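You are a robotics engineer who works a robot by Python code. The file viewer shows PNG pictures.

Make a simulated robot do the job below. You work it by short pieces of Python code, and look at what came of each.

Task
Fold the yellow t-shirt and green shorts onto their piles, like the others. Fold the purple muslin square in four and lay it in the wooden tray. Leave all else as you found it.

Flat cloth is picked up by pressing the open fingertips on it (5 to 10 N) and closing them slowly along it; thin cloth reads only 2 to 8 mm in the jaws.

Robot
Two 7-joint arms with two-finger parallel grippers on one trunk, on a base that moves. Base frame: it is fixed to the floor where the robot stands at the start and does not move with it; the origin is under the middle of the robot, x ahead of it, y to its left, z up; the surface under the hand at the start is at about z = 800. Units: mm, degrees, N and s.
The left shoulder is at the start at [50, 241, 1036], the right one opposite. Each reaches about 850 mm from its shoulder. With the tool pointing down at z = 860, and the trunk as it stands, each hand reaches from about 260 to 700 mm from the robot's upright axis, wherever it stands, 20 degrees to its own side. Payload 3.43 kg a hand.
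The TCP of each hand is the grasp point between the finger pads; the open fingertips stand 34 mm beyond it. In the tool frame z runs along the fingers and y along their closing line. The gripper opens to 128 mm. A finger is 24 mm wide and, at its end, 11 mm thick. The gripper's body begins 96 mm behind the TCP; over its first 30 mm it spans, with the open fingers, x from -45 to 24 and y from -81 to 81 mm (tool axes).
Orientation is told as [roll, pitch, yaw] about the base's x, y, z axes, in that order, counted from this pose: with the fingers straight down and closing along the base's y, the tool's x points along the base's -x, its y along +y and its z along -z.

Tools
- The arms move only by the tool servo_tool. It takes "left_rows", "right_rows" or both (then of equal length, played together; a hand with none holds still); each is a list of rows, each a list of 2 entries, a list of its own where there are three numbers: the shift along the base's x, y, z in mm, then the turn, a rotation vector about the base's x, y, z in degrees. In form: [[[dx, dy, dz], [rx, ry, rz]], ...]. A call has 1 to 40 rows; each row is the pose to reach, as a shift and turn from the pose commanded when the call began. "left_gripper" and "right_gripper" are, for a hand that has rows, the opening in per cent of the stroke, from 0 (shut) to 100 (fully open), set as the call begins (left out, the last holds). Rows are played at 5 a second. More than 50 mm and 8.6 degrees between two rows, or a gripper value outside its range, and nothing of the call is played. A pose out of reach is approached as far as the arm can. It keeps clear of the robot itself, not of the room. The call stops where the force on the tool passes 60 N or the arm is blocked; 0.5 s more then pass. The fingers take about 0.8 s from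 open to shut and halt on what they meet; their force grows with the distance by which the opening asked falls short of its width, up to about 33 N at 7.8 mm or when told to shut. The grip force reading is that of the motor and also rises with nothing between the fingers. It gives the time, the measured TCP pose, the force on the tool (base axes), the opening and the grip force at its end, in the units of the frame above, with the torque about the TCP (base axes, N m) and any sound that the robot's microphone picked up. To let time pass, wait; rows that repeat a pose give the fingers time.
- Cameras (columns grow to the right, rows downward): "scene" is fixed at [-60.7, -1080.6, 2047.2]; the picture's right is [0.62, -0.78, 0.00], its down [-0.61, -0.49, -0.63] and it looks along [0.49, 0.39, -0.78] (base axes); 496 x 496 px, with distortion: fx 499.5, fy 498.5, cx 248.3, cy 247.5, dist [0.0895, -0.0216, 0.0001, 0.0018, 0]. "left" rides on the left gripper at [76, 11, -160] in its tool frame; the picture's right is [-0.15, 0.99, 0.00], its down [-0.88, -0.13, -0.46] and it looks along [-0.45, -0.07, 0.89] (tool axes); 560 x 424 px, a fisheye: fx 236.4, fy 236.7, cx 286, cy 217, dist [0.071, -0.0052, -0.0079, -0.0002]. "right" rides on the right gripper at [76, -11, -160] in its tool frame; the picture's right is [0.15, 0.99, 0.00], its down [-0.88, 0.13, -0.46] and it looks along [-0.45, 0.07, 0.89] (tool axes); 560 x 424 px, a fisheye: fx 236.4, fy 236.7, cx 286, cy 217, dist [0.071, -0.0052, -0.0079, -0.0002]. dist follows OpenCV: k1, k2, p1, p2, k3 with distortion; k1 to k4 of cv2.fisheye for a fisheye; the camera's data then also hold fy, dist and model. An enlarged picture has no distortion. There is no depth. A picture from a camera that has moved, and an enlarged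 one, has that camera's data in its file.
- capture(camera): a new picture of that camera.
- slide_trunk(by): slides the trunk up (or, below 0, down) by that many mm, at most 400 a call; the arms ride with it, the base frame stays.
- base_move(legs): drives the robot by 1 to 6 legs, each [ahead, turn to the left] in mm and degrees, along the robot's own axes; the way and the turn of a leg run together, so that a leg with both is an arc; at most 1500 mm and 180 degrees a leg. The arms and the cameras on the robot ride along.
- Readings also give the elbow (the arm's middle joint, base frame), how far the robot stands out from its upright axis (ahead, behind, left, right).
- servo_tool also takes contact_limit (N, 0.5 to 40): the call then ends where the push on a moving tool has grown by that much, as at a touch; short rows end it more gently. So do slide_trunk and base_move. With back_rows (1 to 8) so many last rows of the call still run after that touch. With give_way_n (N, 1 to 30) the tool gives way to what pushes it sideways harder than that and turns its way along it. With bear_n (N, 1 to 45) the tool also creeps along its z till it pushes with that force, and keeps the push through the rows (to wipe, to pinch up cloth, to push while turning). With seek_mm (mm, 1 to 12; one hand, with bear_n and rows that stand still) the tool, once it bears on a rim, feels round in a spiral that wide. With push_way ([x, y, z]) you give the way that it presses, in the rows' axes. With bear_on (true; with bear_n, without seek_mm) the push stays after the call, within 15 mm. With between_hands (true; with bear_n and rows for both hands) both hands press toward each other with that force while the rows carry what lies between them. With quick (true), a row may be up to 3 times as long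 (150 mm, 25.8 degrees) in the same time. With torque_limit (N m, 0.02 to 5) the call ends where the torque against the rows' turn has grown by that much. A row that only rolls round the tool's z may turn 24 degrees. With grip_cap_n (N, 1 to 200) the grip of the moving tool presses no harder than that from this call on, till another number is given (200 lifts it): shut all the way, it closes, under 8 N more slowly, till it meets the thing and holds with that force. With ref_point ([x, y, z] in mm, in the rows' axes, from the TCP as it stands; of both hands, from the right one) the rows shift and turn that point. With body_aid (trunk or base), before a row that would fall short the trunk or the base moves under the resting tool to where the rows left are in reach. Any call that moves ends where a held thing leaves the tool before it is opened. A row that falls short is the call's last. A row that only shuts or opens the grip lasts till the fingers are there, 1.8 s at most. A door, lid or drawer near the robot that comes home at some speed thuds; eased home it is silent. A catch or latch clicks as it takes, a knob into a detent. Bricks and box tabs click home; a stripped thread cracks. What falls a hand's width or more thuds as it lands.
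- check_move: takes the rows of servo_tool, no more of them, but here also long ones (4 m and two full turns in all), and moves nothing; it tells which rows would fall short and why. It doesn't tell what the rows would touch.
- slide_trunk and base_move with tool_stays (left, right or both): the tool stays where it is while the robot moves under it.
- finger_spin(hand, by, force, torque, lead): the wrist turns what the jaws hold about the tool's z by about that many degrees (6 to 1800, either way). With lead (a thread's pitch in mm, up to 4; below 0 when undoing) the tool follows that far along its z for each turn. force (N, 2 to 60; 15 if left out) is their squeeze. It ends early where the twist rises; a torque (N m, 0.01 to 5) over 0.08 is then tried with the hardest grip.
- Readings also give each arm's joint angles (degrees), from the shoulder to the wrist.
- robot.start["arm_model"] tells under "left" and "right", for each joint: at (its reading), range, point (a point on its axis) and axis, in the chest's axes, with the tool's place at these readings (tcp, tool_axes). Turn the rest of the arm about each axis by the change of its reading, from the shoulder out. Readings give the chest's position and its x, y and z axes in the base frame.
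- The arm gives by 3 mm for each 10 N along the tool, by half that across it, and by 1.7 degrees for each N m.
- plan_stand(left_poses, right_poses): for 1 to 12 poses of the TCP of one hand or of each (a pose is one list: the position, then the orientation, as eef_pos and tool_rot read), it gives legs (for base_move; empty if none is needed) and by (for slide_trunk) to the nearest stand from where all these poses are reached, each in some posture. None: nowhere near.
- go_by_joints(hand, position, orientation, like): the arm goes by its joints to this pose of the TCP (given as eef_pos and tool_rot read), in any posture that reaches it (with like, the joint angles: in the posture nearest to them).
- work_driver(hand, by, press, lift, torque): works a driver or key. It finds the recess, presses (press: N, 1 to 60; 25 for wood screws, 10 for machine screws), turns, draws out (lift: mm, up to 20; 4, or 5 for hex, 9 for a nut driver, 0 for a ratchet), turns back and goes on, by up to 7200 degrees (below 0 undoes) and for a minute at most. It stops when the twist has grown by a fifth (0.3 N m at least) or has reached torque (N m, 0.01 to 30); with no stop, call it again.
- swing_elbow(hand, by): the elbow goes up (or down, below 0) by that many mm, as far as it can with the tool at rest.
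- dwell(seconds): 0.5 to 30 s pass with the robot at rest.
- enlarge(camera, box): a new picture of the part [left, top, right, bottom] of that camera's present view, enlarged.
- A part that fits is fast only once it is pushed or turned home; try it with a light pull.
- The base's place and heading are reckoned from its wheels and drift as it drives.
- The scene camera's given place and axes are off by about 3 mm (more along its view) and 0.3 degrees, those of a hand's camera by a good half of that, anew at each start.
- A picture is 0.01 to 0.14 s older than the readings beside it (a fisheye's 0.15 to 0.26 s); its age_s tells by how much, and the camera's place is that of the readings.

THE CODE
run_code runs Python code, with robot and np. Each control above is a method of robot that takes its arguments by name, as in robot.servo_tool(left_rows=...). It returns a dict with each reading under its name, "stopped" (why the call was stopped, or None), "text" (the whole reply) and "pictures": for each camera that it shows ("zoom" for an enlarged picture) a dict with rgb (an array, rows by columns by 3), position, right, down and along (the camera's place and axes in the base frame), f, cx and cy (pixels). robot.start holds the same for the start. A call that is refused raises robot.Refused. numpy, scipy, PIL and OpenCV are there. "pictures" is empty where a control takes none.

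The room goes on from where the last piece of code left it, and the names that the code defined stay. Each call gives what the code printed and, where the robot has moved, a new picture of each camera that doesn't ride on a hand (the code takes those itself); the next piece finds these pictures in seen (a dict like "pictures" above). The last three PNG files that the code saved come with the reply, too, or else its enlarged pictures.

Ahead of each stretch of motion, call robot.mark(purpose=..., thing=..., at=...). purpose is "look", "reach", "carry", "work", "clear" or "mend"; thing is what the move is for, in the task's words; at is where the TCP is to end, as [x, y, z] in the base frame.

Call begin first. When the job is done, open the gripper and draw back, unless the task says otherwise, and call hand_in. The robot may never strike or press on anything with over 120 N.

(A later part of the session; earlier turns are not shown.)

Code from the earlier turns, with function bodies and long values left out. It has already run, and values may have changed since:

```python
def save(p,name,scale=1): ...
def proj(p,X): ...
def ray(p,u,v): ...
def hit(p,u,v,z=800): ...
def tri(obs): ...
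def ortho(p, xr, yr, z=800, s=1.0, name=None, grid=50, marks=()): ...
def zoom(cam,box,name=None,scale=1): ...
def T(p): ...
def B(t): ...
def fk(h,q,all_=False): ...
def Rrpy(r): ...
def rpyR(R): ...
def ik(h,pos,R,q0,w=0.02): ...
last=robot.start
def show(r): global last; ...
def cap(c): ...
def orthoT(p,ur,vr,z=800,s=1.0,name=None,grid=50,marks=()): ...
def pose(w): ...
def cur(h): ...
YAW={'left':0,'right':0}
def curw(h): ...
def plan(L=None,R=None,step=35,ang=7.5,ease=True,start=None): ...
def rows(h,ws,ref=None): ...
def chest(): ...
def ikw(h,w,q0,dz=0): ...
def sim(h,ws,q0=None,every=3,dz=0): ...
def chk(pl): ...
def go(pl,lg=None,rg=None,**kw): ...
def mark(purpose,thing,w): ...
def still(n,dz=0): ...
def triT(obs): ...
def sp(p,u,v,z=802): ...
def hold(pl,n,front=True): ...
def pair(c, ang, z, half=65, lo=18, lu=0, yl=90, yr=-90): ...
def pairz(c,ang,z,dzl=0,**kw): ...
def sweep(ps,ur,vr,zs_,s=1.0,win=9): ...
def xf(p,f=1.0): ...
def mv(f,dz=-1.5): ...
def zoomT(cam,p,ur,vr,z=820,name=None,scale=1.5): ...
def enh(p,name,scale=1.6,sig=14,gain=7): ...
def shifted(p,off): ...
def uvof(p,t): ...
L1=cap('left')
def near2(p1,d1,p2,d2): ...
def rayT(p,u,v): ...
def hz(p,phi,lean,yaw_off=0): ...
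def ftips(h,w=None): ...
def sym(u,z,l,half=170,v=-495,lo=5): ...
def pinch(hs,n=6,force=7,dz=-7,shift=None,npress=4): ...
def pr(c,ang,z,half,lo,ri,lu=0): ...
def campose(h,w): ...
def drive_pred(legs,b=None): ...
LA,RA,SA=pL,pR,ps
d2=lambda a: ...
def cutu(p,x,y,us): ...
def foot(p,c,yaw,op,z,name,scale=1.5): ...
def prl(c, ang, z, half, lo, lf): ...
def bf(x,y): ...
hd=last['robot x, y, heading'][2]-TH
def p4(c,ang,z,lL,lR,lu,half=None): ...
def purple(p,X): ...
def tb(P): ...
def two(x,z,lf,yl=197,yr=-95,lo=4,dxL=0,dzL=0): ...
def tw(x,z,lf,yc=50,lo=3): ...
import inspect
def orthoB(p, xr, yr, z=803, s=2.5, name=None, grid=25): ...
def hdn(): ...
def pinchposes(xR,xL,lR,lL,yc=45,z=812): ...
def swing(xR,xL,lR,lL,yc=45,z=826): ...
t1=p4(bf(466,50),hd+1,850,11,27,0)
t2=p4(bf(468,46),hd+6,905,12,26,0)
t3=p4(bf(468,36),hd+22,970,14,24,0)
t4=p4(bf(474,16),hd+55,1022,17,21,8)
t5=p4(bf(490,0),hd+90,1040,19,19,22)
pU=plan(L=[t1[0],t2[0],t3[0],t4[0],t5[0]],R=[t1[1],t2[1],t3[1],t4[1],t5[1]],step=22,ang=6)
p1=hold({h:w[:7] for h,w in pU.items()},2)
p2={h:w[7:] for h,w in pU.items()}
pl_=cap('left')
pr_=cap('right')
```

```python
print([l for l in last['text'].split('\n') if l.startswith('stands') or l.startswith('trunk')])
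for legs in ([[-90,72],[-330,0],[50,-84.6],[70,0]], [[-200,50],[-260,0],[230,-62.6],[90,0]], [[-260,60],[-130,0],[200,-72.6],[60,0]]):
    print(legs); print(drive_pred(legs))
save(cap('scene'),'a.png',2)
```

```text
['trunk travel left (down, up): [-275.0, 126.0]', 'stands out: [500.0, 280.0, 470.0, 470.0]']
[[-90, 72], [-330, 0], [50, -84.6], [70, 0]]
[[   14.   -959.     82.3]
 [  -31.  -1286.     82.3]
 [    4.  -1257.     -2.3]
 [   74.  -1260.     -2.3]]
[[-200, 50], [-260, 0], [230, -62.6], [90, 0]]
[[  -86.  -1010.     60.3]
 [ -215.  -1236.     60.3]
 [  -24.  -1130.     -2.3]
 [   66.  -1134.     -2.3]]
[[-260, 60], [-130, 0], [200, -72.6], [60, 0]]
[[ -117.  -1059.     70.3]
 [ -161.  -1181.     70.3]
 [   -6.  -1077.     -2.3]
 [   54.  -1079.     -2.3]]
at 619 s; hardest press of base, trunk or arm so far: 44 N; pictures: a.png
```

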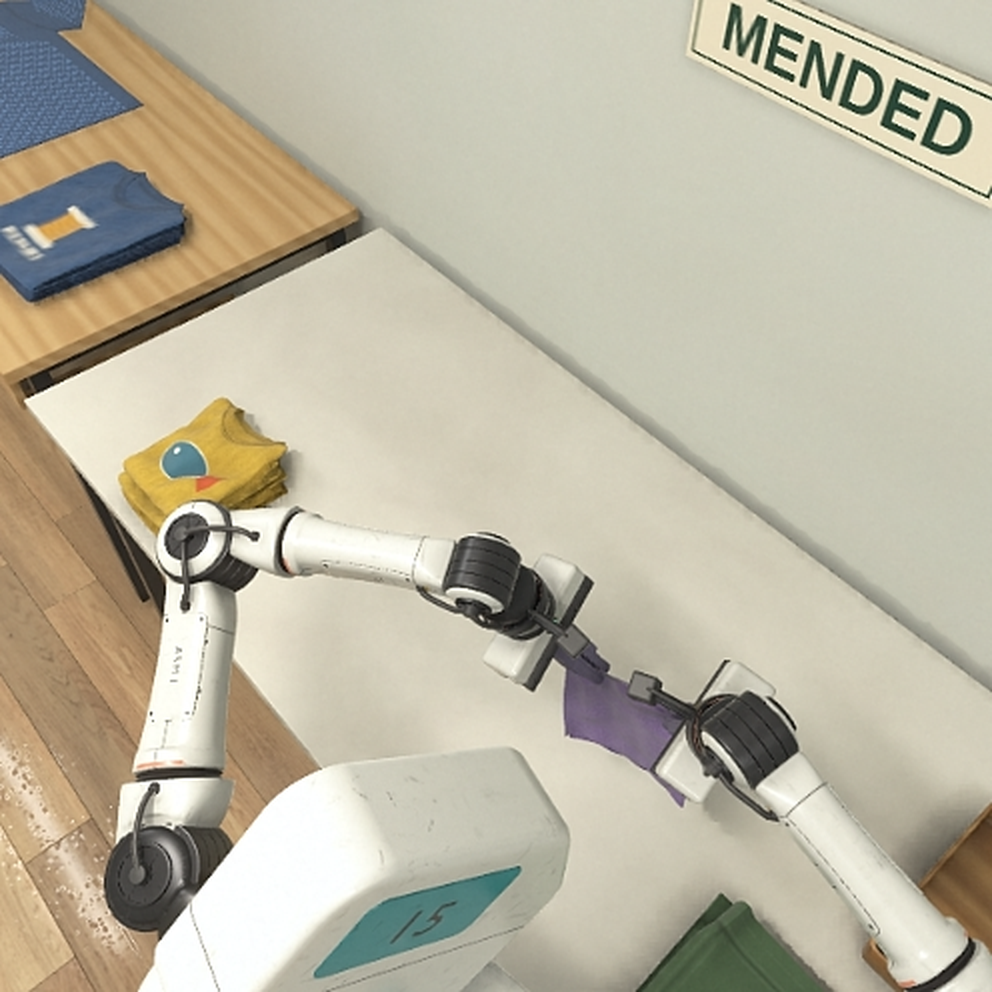

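```python
cands=[]
for k,v in list(globals().items()):
    if isinstance(v,dict) and 'rgb' in v and 'position' in v:
        cands.append((k,v))
        print(k,v['rgb'].shape,T(v['position']).round(),T(v['along']).round(2),T(v['down']).round(2))
```

```text
z1 (496, 496, 3) [  133. -1074.  2047.] [ 0.41  0.47 -0.78] [-0.51 -0.59 -0.63]
z2 (560, 560, 3) [ 415. -869.  993.] [ 0.38 -0.35 -0.86] [ 0.17 -0.88  0.43]
z3 (496, 496, 3) [  133. -1074.  2047.] [ 0.41  0.47 -0.78] [-0.51 -0.59 -0.63]
z4 (496, 496, 3) [  133. -1074.  2047.] [ 0.41  0.47 -0.78] [-0.51 -0.59 -0.63]
z5 (496, 496, 3) [  133. -1074.  2047.] [ 0.41  0.47 -0.78] [-0.51 -0.59 -0.63]
z6 (496, 496, 3) [  133. -1074.  2047.] [ 0.41  0.47 -0.78] [-0.51 -0.59 -0.63]
z7 (496, 496, 3) [  133. -1074.  2047.] [ 0.41  0.47 -0.78] [-0.51 -0.59 -0.63]
z8 (560, 560, 3) [ 347.  118. 1168.] [ 0.46  0.01 -0.89] [0.89 0.03 0.46]
z9 (496, 496, 3) [  133. -1074.  2047.] [ 0.41  0.47 -0.78] [-0.51 -0.59 -0.63]
S (496, 496, 3) [  133. -1074.  2047.] [ 0.41  0.47 -0.78] [-0.51 -0.59 -0.63]
za (496, 496, 3) [  133. -1074.  2047.] [ 0.41  0.47 -0.78] [-0.51 -0.59 -0.63]
zb (560, 560, 3) [ 348. -309. 1175.] [ 0.43  0.14 -0.89] [0.84 0.29 0.46]
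v (496, 496, 3) [  133. -1074.  2047.] [ 0.41  0.47 -0.78] [-0.51 -0.59 -0.63]
L1 (424, 560, 3) [ 586. -148. 1250.] [ 0.13 -0.82 -0.56] [ 0.17  0.58 -0.8 ]
R1 (424, 560, 3) [ 562. -208. 1581.] [ 0.7  -0.07 -0.71] [-0.71 -0.13 -0.69]
S1 (496, 496, 3) [  133. -1074.  2047.] [ 0.41  0.47 -0.78] [-0.51 -0.59 -0.63]
zg (560, 560, 3) [ 445. -898. 1176.] [ 0.45  0.07 -0.89] [0.88 0.15 0.46]
zg2 (560, 560, 3) [ 445. -898. 1176.] [ 0.45  0.07 -0.89] [0.88 0.15 0.46]
p (424, 560, 3) [ 555. -826.  996.] [ 0.14 -0.42 -0.9 ] [ 0.27 -0.86  0.44]
zs (496, 496, 3) [  133. -1074.  2047.] [ 0.41  0.47 -0.78] [-0.51 -0.59 -0.63]
zr (560, 560, 3) [ 448. -771. 1013.] [ 0.02 -0.07 -1.  ] [-0.95 -0.3  -0.  ]
zl (560, 560, 3) [ 448. -766. 1013.] [ 0.02 -0.06 -1.  ] [-0.95 -0.3  -0.01]
zs2 (496, 496, 3) [  133. -1074.  2047.] [ 0.41  0.47 -0.78] [-0.51 -0.59 -0.63]
z3b (496, 496, 3) [  133. -1074.  2047.] [ 0.41  0.47 -0.78] [-0.51 -0.59 -0.63]
zs0 (496, 496, 3) [  133. -1074.  2047.] [ 0.41  0.47 -0.78] [-0.51 -0.59 -0.63]
zl2 (560, 560, 3) [ 586. -148. 1250.] [ 0.13 -0.82 -0.56] [ 0.17  0.58 -0.8 ]
L2 (424, 560, 3) [ 423. -456. 1132.] [-0.34  0.22 -0.91] [-0.81  0.42  0.41]
zl3 (560, 560, 3) [ 575. -397. 1310.] [-0.52 -0.71 -0.48] [ 0.14  0.48 -0.86]
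R2 (424, 560, 3) [ 497. -583. 1133.] [ 0.43 -0.09 -0.9 ] [ 0.88 -0.17  0.44]
ss (496, 496, 3) [   92. -1099.  2047.] [ 0.41  0.47 -0.78] [-0.51 -0.59 -0.63]
ps (496, 496, 3) [  133. -1074.  2047.] [ 0.41  0.47 -0.78] [-0.51 -0.59 -0.63]
pL (424, 560, 3) [ 556. -753. 1096.] [ 0.24 -0.02 -0.97] [0.97 0.06 0.23]
pR (424, 560, 3) [ 471. -770. 1099.] [-0.13 -0.09 -0.99] [-0.94 -0.31  0.15]
z_ (496, 496, 3) [  133. -1074.  2047.] [ 0.41  0.47 -0.78] [-0.51 -0.59 -0.63]
LA (424, 560, 3) [  229. -1096.  1307.] [ 0.46  0.32 -0.83] [-0.03  0.94  0.35]
RA (424, 560, 3) [  228. -1186.  1309.] [ 0.45 -0.3  -0.84] [-0.06 -0.95  0.31]
SA (496, 496, 3) [  133. -1074.  2047.] [ 0.41  0.47 -0.78] [-0.51 -0.59 -0.63]
LB (424, 560, 3) [  302. -1065.  1181.] [ 0.34  0.36 -0.87] [0.04 0.92 0.4 ]
RB (424, 560, 3) [  297. -1204.  1184.] [ 0.31 -0.36 -0.88] [-0.03 -0.93  0.37]
SB (496, 496, 3) [  133. -1074.  2047.] [ 0.41  0.47 -0.78] [-0.51 -0.59 -0.63]
zp (496, 496, 3) [  133. -1074.  2047.] [ 0.41  0.47 -0.78] [-0.51 -0.59 -0.63]
zS (496, 496, 3) [  133. -1074.  2047.] [ 0.41  0.47 -0.78] [-0.51 -0.59 -0.63]
zL (560, 560, 3) [ 556. -753. 1096.] [ 0.24 -0.02 -0.97] [0.97 0.06 0.23]
zR (560, 560, 3) [ 471. -770. 1099.] [-0.13 -0.09 -0.99] [-0.94 -0.31  0.15]
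LC (424, 560, 3) [ 539. -841. 1182.] [ 0.34  0.35 -0.87] [0.07 0.92 0.4 ]
RC (424, 560, 3) [ 531. -979. 1184.] [ 0.3  -0.37 -0.88] [-0.06 -0.93  0.37]
zLn (560, 560, 3) [ 790. -887. 1029.] [-0.17  0.2  -0.96] [-0.7   0.67  0.26]
zRn (560, 560, 3) [ 483. -987.  971.] [ 0.82  0.06 -0.58] [0.57 0.13 0.82]
zSs (496, 496, 3) [   96. -1114.  2047.] [ 0.41  0.47 -0.78] [-0.51 -0.59 -0.63]
zS2 (496, 496, 3) [  133. -1074.  2047.] [ 0.41  0.47 -0.78] [-0.51 -0.59 -0.63]
zLp (560, 560, 3) [ 528. -612. 1191.] [-0.2   0.04 -0.98] [-0.93  0.32  0.21]
zF (496, 496, 3) [  133. -1074.  2047.] [ 0.41  0.47 -0.78] [-0.51 -0.59 -0.63]
z (496, 496, 3) [  133. -1074.  2047.] [ 0.41  0.47 -0.78] [-0.51 -0.59 -0.63]
pl_ (424, 560, 3) [ 462. -785. 1228.] [ 0.38  0.21 -0.9 ] [-0.17  0.97  0.16]
pr_ (424, 560, 3) [ 476. -865. 1228.] [ 0.44 -0.07 -0.9 ] [ 0.19 -0.97  0.17]
at 619 s; hardest press of base, trunk or arm so far: 44 N; pictures: none, as the robot has not moved
```

```python
save(RA,'a.png',1.8); save(LA,'b.png',1.8); save(L1,'c.png',1.8)
```

```text
at 619 s; hardest press of base, trunk or arm so far: 44 N; pictures: a.png, b.png, c.png
```

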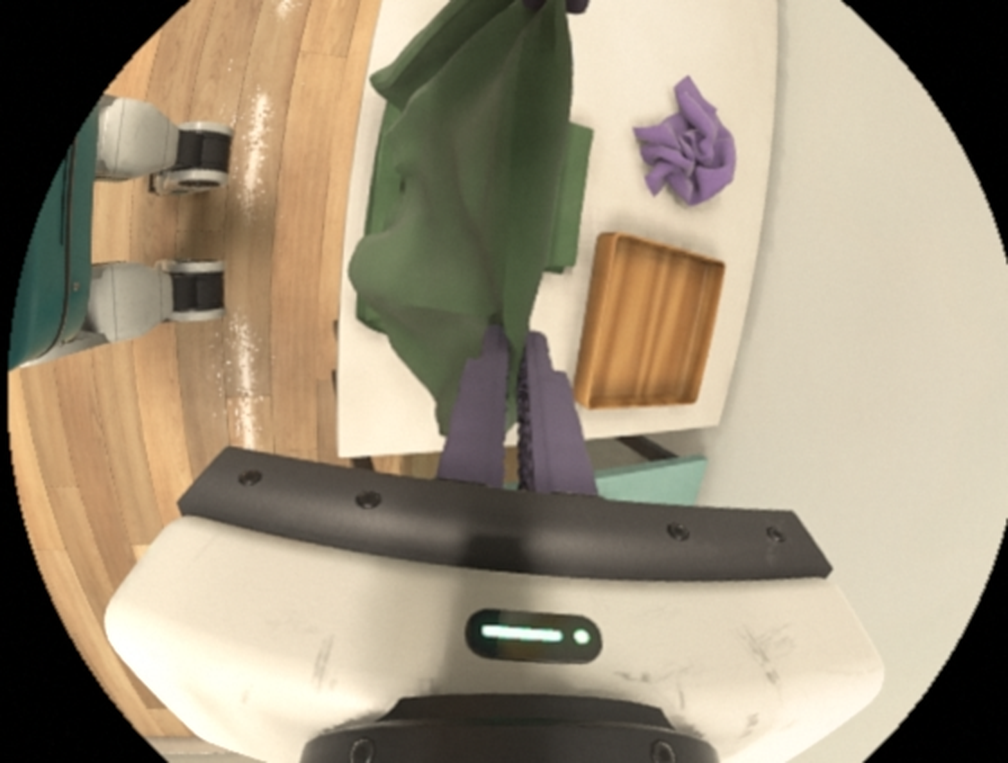

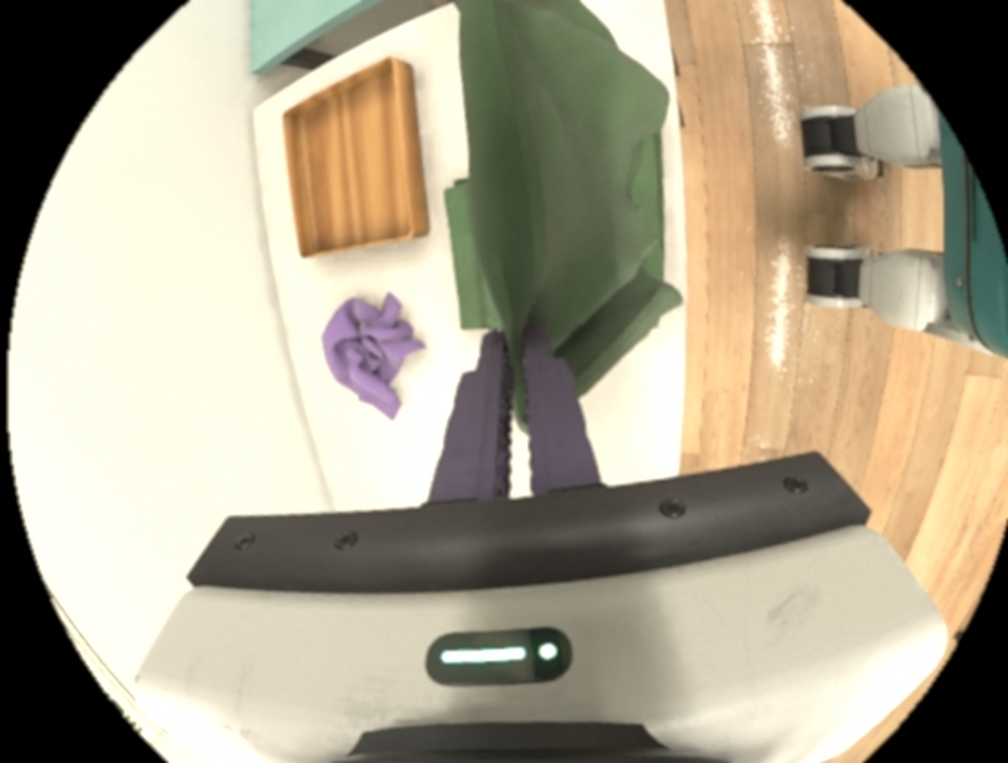

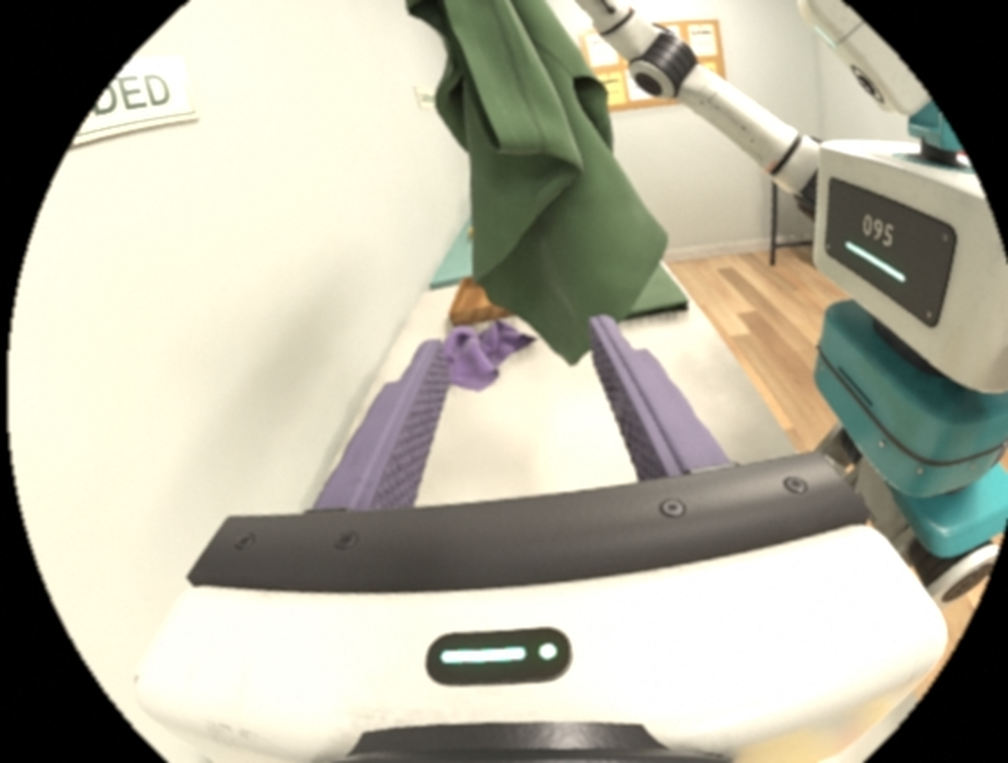

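```python
robot.mark(purpose='carry',thing='purple muslin square',at=[float(x) for x in B([560,-1225,1070]).round()])
r=robot.base_move(legs=[[-90,72],[-330,0],[50,-84.6],[70,0]]); show(r)
hd=hdn(); X=d2(hd); Y=d2(hd+90)
pl_=cap('left'); pr_=cap('right'); save(pl_,'a.png',1.8); save(pr_,'b.png',1.8)
print(YAW,curw('left').round(),curw('right').round())
```

```text
t=630.2 stop=stopped in leg 4: the robot was blocked (the scanner: something stands in the base's way); the commanded pose is now the measured one
 l T[  516.8 -1219.1  1069.5] rot[-22.9  18.9  72.6] F[ 0.7  0.3 -1.2] w=2.7 g=7.3 q[113.  37. -85. 107. -82.  77. -16.]
 r T[  509.6 -1342.6  1069. ] rot[ 22.8  18.5 -99.9] F[-0.3  0.4  0.1] w=3.5 g=32.8 q[111.  37. -83. 107. -84.  79. -16.]
 base T[   42. -1254.     0.] hd -3.3 chest [ -187. -1240.  1104.] hardest press of base, trunk or arm so far: 44 N | stops so far: 3 | stopped in leg 4: the robot was blocked (the scanner: something stands in the base's way); the commanded pose is now the measured one
{'left': np.float64(100.3), 'right': np.float64(-79.7)} [  529. -1231.  1040.    87.   -21.    21.] [  523. -1333.  1039.   -93.   -23.   -18.]
at 630 s; hardest press of base, trunk or arm so far: 44 N; pictures: scene, a.png, b.png
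```

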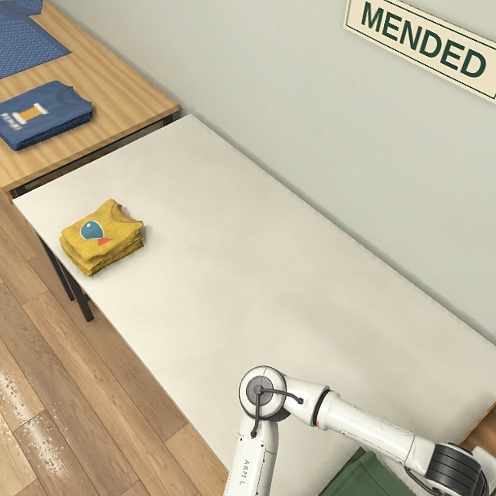

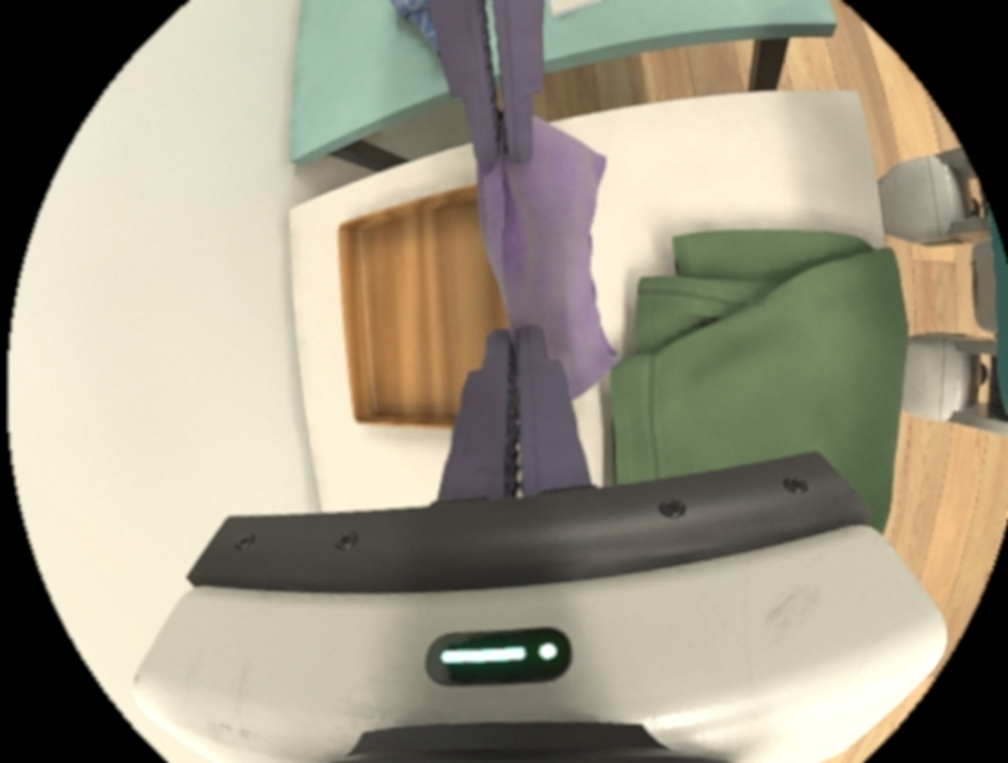

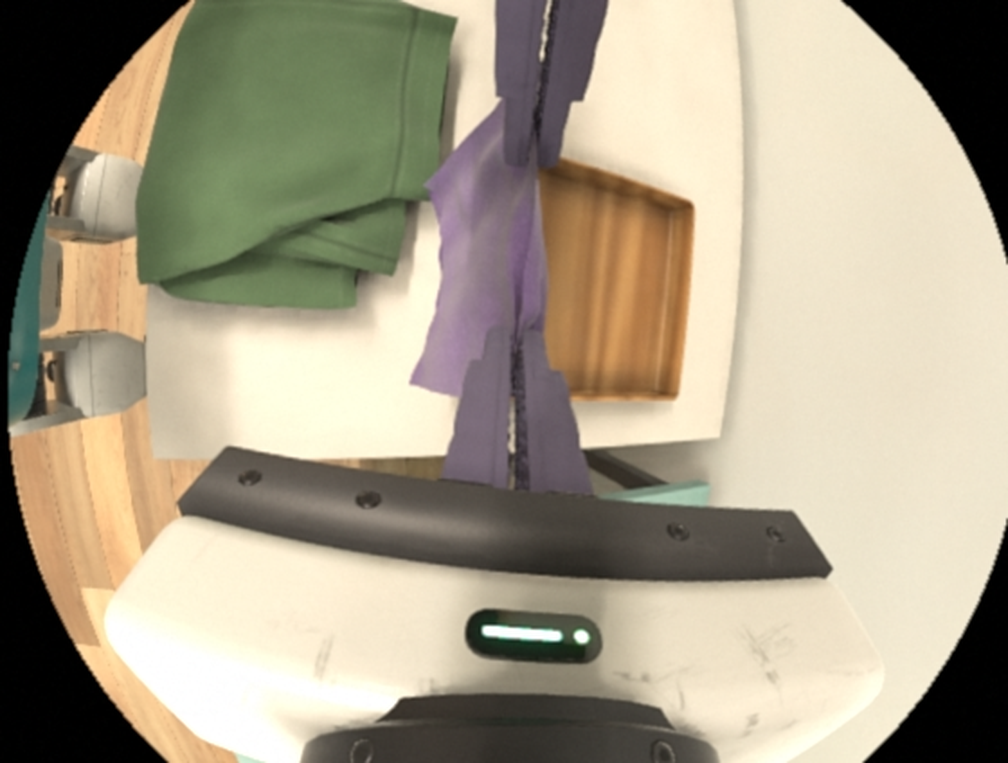

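```python
orthoB(pl_,(480,900),(-220,260),z=845,s=2,name='a.png'); orthoB(pr_,(480,900),(-220,260),z=845,s=2,name='b.png')
for nm,a,b in (('farL',(354/1.8,424/1.8),(695/1.8,203/1.8)),('farR',(339/1.8,225/1.8),(680/1.8,401/1.8))):
    P=triT(pl_,a,pr_,b); print(nm,P)
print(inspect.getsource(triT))
```

```text
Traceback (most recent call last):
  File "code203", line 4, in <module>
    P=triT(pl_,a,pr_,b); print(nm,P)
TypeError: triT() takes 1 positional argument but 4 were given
at 630 s; hardest press of base, trunk or arm so far: 44 N; pictures: a.png, b.png
```

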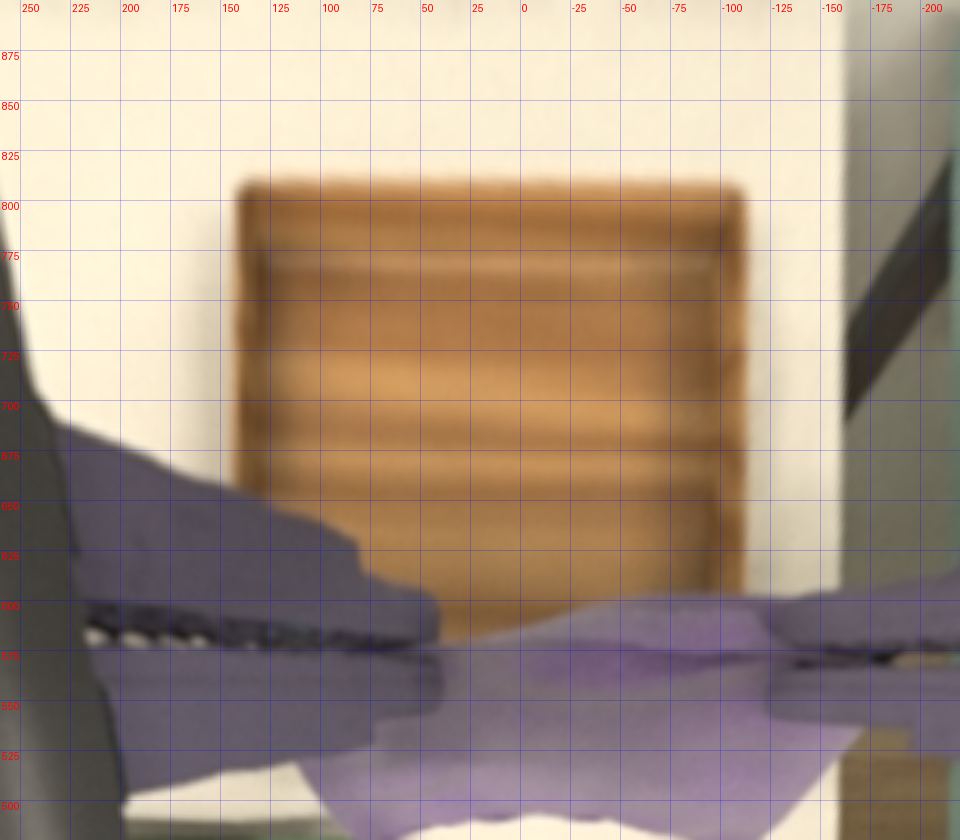

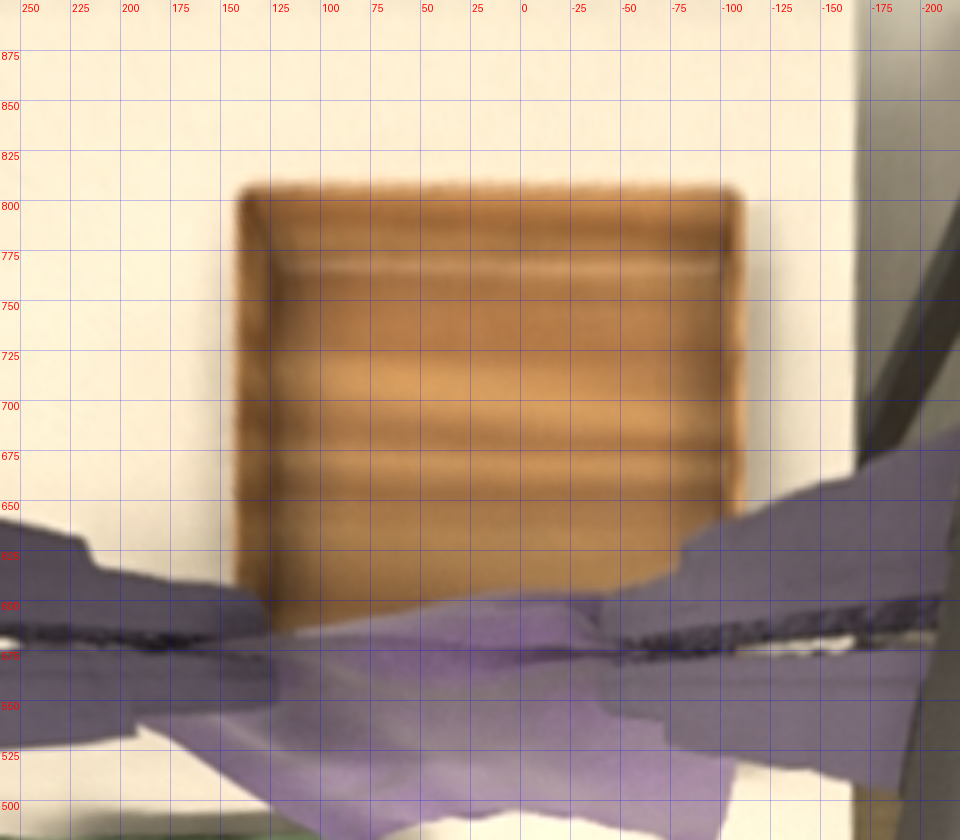

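```python
YAW['left']=curw('left')[3]; YAW['right']=curw('right')[3]
def lw(x,z,lu,yc=9): return p4(bf(x,yc),hd+90,z,19,19,lu)
for xh,lu in ((790,46),(800,50),(815,54)):
    o=[lw(640,1045,34),lw(xh,1015,lu)]
    l=[lw(xh,990,lu),lw(xh-14,958,lu-1),lw(xh-80,890,39),lw(655,842,28),lw(616,826,22)]
    pO=plan(L=[w[0] for w in o],R=[w[1] for w in o],step=32)
    pLay=plan(L=[w[0] for w in l],R=[w[1] for w in l],step=16,start={'left':o[-1][0],'right':o[-1][1]})
    print(xh,lu); chk({h:np.vstack([pO[h],pLay[h]]) for h in pO})
    if xh==800:
        for h in pO:
            q=sim(h,pO[h],every=5); sim(h,pLay[h],q,every=5)
```

```text
790 46
check 29 every row is in reach
800 50
check 29 every row is in reach
l 0 [  546 -1231  1041    87   -22    21] q [113  37 -86 105 -83  76 -18] e0.0 elb [ 352 -862 1205] wr [  447 -1138  1275]
l 5 [  706 -1232  1044    87   -35    21] q [107  28 -89  80 -95  64 -34] e0.0 elb [ 380 -905 1188] wr [  556 -1141  1249]
l 10 [  844 -1241  1015    87   -49    22] q [  98   15  -92   52 -103   45  -45] e0.0 elb [ 406 -972 1146] wr [  646 -1152  1176]
l 0 [  844 -1241  1007    87   -49    22] q [  97   15  -92   53 -104   44  -45] e0.0 elb [ 407 -971 1143] wr [  646 -1152  1167]
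l 5 [  814 -1239   936    87   -46    22] q [  93   20  -95   64 -110   42  -35] e0.0 elb [ 404 -946 1119] wr [  625 -1149  1107]
l 10 [  753 -1235   880    87   -36    21] q [  91   25  -97   74 -107   47  -33] e0.0 elb [ 398 -921 1109] wr [  598 -1144  1082]
l 15 [  683 -1231   834    87   -24    20] q [  90   28  -97   81 -100   53  -33] e0.0 elb [ 392 -904 1101] wr [  574 -1140  1064]
l 17 [  660 -1230   826    87   -21    20] q [ 90  29 -97  83 -97  55 -33] e0.0 elb [ 389 -898 1100] wr [  566 -1139  1062]
r 0 [  540 -1333  1041   -93   -24   -18] q [111  36 -83 104 -85  78 -18] e0.0 elb [  310 -1676  1198] wr [  431 -1412  1275]
r 5 [  700 -1333  1044   -93   -37   -17] q [106  25 -87  79 -97  66 -32] e0.0 elb [  345 -1626  1183] wr [  540 -1407  1249]
r 10 [  838 -1342  1015   -93   -51   -16] q [  97   12  -90   50 -105   46  -44] e0.0 elb [  375 -1562  1143] wr [  631 -1408  1176]
r 0 [  838 -1342  1007   -93   -51   -16] q [  97   13  -90   51 -106   45  -44] e0.0 elb [  375 -1564  1139] wr [  631 -1408  1167]
r 5 [  808 -1341   936   -93   -48   -16] q [  92   18  -93   62 -112   43  -34] e0.0 elb [  371 -1589  1114] wr [  610 -1408  1107]
r 10 [  747 -1337   880   -93   -38   -17] q [  90   22  -95   72 -109   48  -32] e0.0 elb [  362 -1613  1103] wr [  582 -1410  1082]
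r 15 [  677 -1333   834   -93   -27   -18] q [  88   26  -95   80 -102   54  -32] e0.0 elb [  355 -1630  1094] wr [  558 -1411  1064]
r 17 [  654 -1332   826   -93   -23   -18] q [ 88  27 -95  82 -99  56 -31] e0.0 elb [  352 -1636  1093] wr [  550 -1412  1062]
815 54
check 31 every row is in reach
at 630 s; hardest press of base, trunk or arm so far: 44 N; pictures: scene
```

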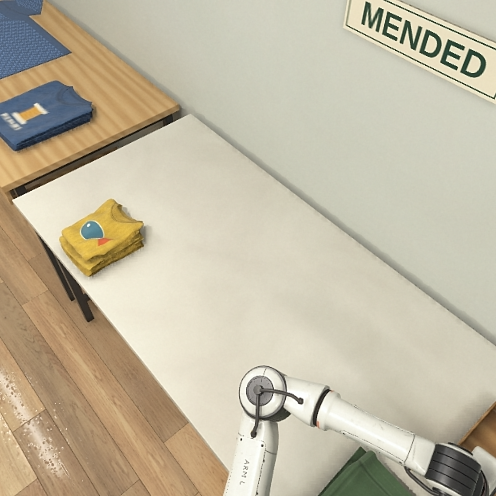

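```python
o=[lw(640,1045,34),lw(795,1015,48)]
pO=plan(L=[w[0] for w in o],R=[w[1] for w in o],step=30)
mark('carry','purple muslin square',o[-1][0])
go(pO)
pl_=cap('left'); pr_=cap('right'); save(pl_,'a.png',1.8); save(pr_,'b.png',1.8)
orthoB(pl_,(480,900),(-220,260),z=845,s=2,name='c.png')
```

```text
t=633.4 stop=None
 l T[  814.3 -1228.7  1035.7] rot[-49.6  16.5  68.6] F[ 0.  -1.6 -0.8] w=2.7 g=7.4 q[  98.   15.  -90.   52. -102.   47.  -47.]
 r T[  807.  -1350.1  1035.9] rot[ 49.3  16.6 -95.8] F[0.3 2.4 0.5] w=3.5 g=32.9 q[  97.   12.  -87.   50. -105.   49.  -47.]
 base T[   42. -1254.     0.] hd -3.3 chest [ -187. -1240.  1104.] left joints allow a turn about the tool's z of: [120.0, -220.0] | right joints allow a turn about the tool's z of: [230.0, -120.0] | hardest press of base, trunk or arm so far: 44 N | stops so far: 3
at 634 s; hardest press of base, trunk or arm so far: 44 N; pictures: scene, a.png, b.png, c.png
```

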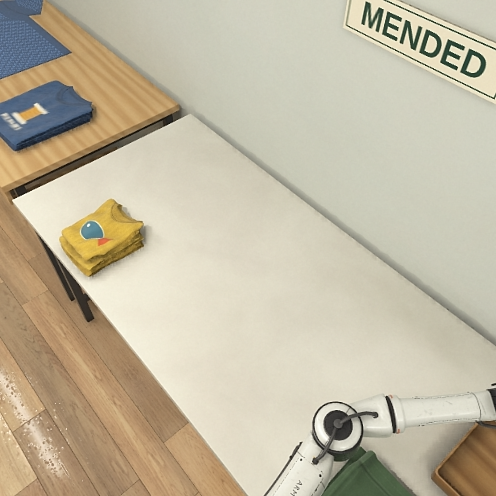

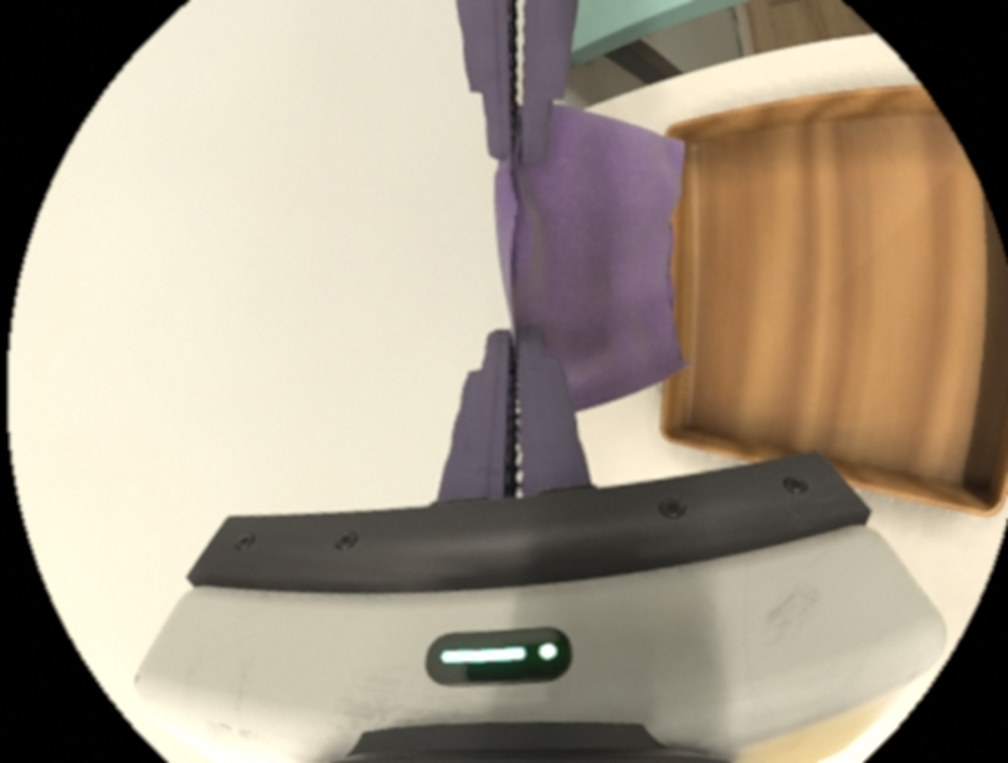

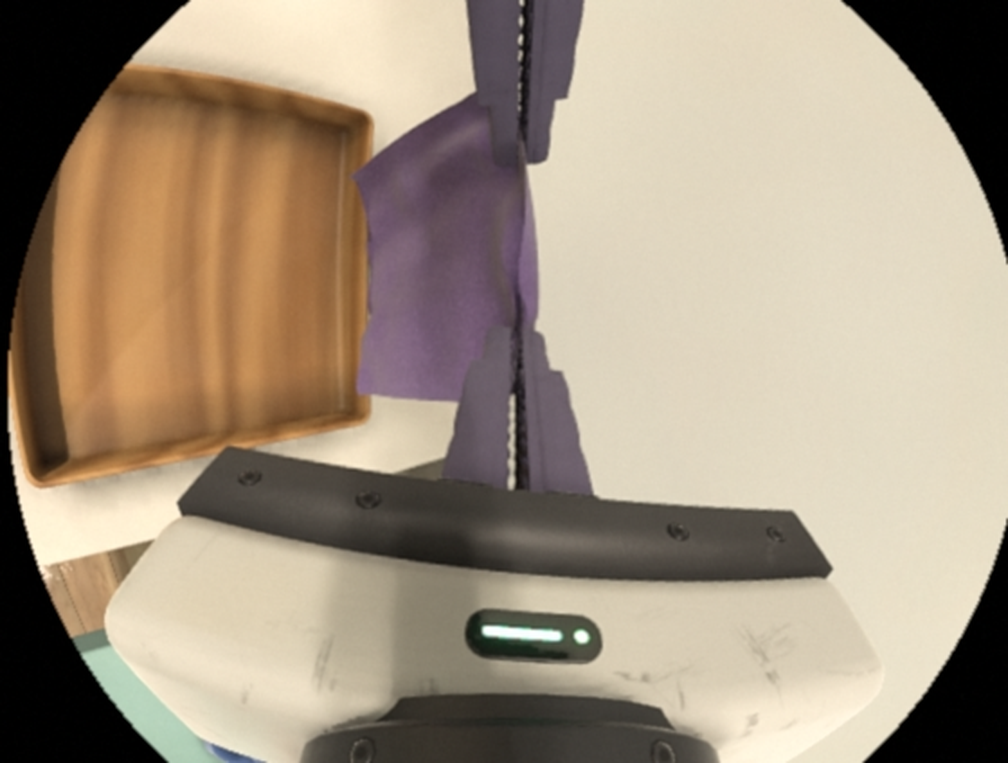

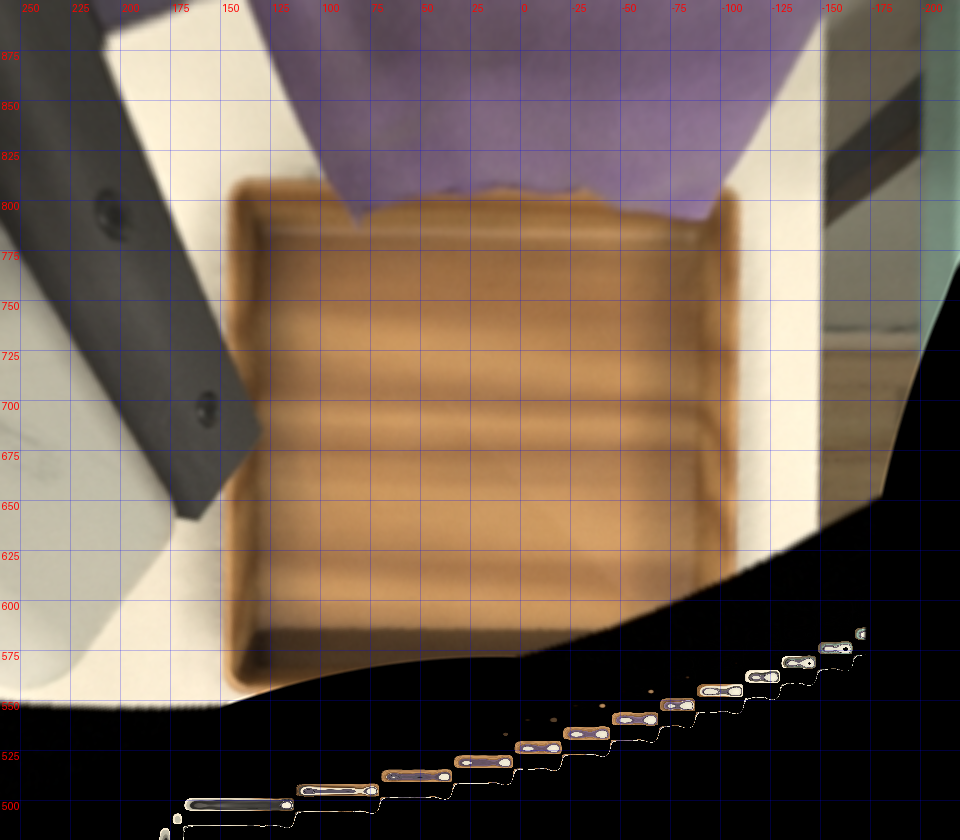

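```python
for nm,a,b in (('Lcorner',(688/1.8,366/1.8),(353/1.8,176/1.8)),('Rcorner',(685/1.8,141/1.8),(357/1.8,393/1.8)),('trayFarL',(664/1.8,436/1.8),(371/1.8,113/1.8)),('trayFarR',(667/1.8,130/1.8),(368/1.8,421/1.8))):
    try: P,e=triT([(pl_,*a),(pr_,*b)])
    except Exception as ex: P,e=triT([(pl_,a),(pr_,b)])
    print(nm,tb(P),e)
def lw2(x,z,lu,yc,lL,lR): return p4(bf(x,yc),hd+90,z,lL,lR,lu)
l=[lw2(793,990,48,11,16,22),lw2(781,960,47,13,14,24),lw2(716,892,39,14,13,25),lw2(652,843,28,14,13,25),lw2(614,826,22,14,13,25)]
pLay=plan(L=[w[0] for w in l],R=[w[1] for w in l],step=14); chk(pLay)
```

```text
Lcorner [788.  82. 853.] [4.2 4.2]
Rcorner [776. -78. 880.] [4.6 4.6]
trayFarL [811. 144. 840.] [2. 2.]
trayFarR [ 819. -118.  822.] [2.2 2.2]
check 20 every row is in reach
at 635 s; hardest press of base, trunk or arm so far: 44 N; pictures: scene
```

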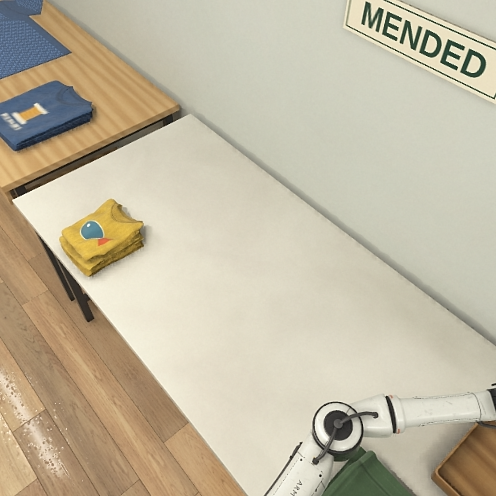

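```python
mark('carry','purple muslin square',l[-1][0])
go(pLay)
pl_=cap('left'); pr_=cap('right'); save(pl_,'a.png',1.8); save(pr_,'b.png',1.8)
orthoB(pl_,(560,860),(-150,180),z=812,s=3,name='c.png')
```

```text
t=639.8 stop=None
 l T[  646.1 -1217.1   857. ] rot[-22.3  12.9  74.2] F[ 1.6  0.4 -0.4] w=2.7 g=6.8 q[  92.   26.  -99.   83. -100.   60.  -29.]
 r T[  639.7 -1340.    854.9] rot[ 23.5  24.5 -98.8] F[ 0.1 -0.2  1. ] w=3.5 g=33.3 q[ 85.  30. -92.  84. -98.  52. -34.]
 base T[   42. -1254.     0.] hd -3.3 chest [ -187. -1240.  1103.] left joints allow a turn about the tool's z of: [140.0, -230.0] | right joints allow a turn about the tool's z of: [210.0, -130.0] | hardest press of base, trunk or arm so far: 44 N | stops so far: 3
at 640 s; hardest press of base, trunk or arm so far: 44 N; pictures: scene, a.png, b.png, c.png
```

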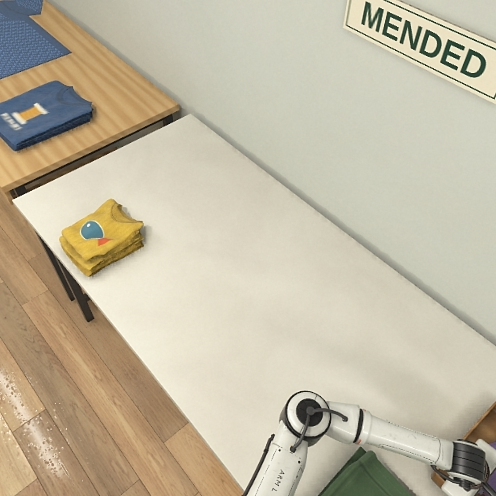

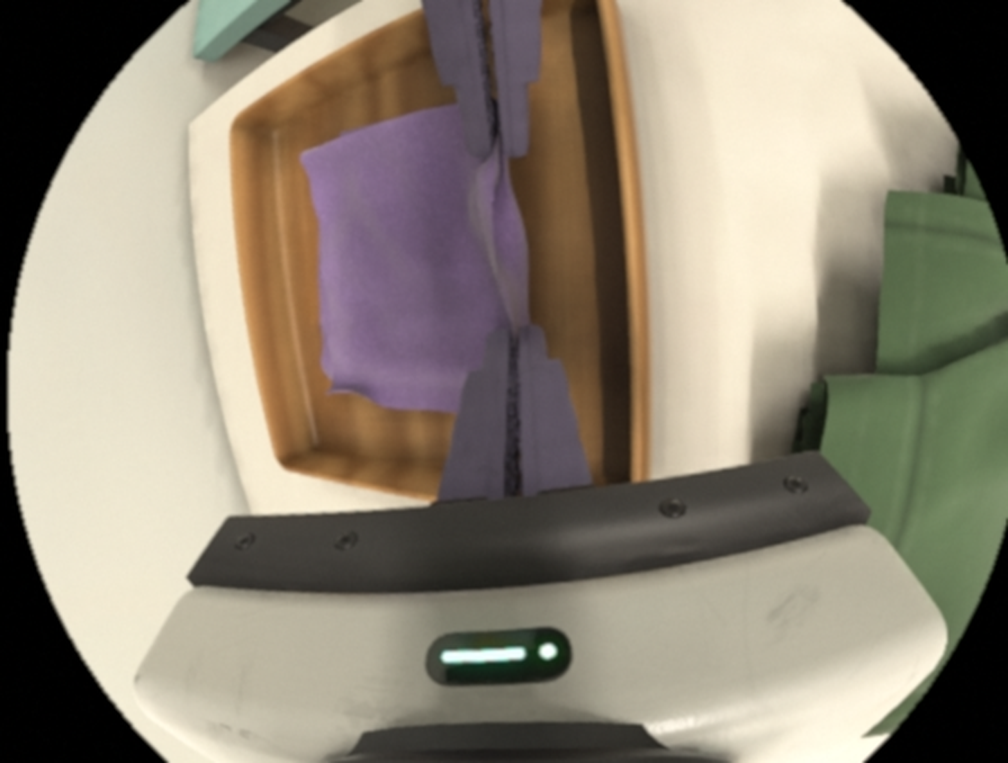

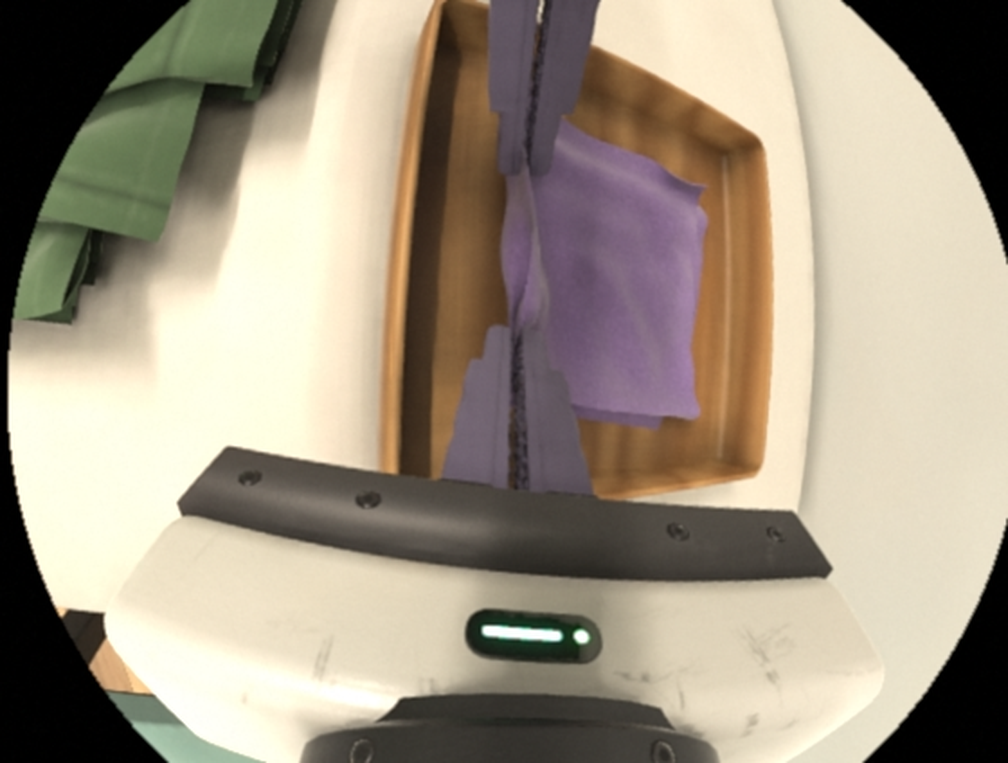

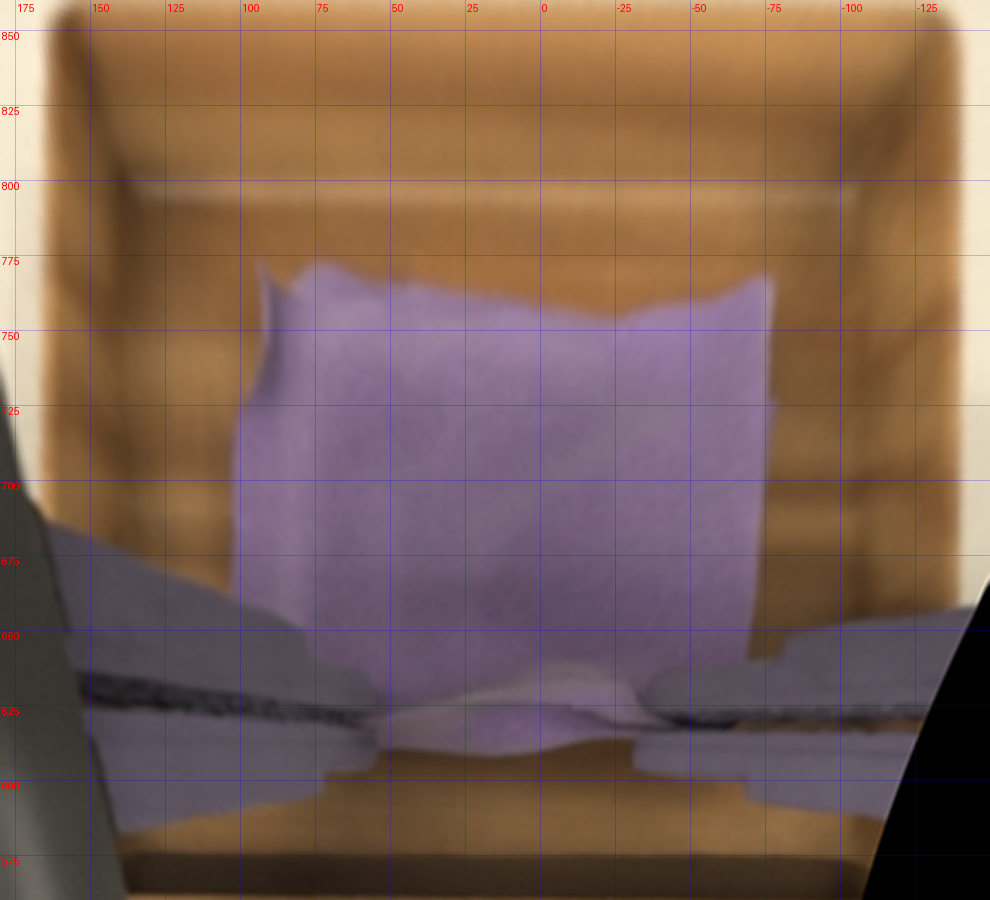

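```python
rel=[lw2(606,840,23,14,13,25),lw2(590,868,24,14,14,24),p4(bf(555,14),hd+90,915,14,22,24,half=60)]
pR_=hold(plan(L=[w[0] for w in rel],R=[w[1] for w in rel],step=14),3)
chk(pR_)
mark('clear','purple muslin square',rel[-1][0])
go(pR_,22,22)
pl_=cap('left'); pr_=cap('right'); save(pl_,'a.png',1.8); save(pr_,'b.png',1.8)
orthoB(pl_,(540,840),(-150,180),z=812,s=3,name='c.png')
```

```text
check 12 every row is in reach
t=643.1 stop=None
 l T[  587.3 -1204.1   945.6] rot[-24.5  13.4  73.4] F[ 0.6 -0.2 -0.7] w=21.8 g=0.0 q[102.  35. -96. 102. -98.  67. -20.]
 r T[  579.2 -1344.    943.5] rot[ 25.6  21.3 -98.5] F[-0.2  0.8 -0.3] w=21.8 g=0.1 q[ 96.  37. -90. 102. -99.  62. -21.]
 base T[   42. -1254.     0.] hd -3.3 chest [ -187. -1240.  1104.] left joints allow a turn about the tool's z of: [150.0, -190.0] | right joints allow a turn about the tool's z of: [200.0, -150.0] | hardest press of base, trunk or arm so far: 44 N | stops so far: 3
at 643 s; hardest press of base, trunk or arm so far: 44 N; pictures: scene, a.png, b.png, c.png
```

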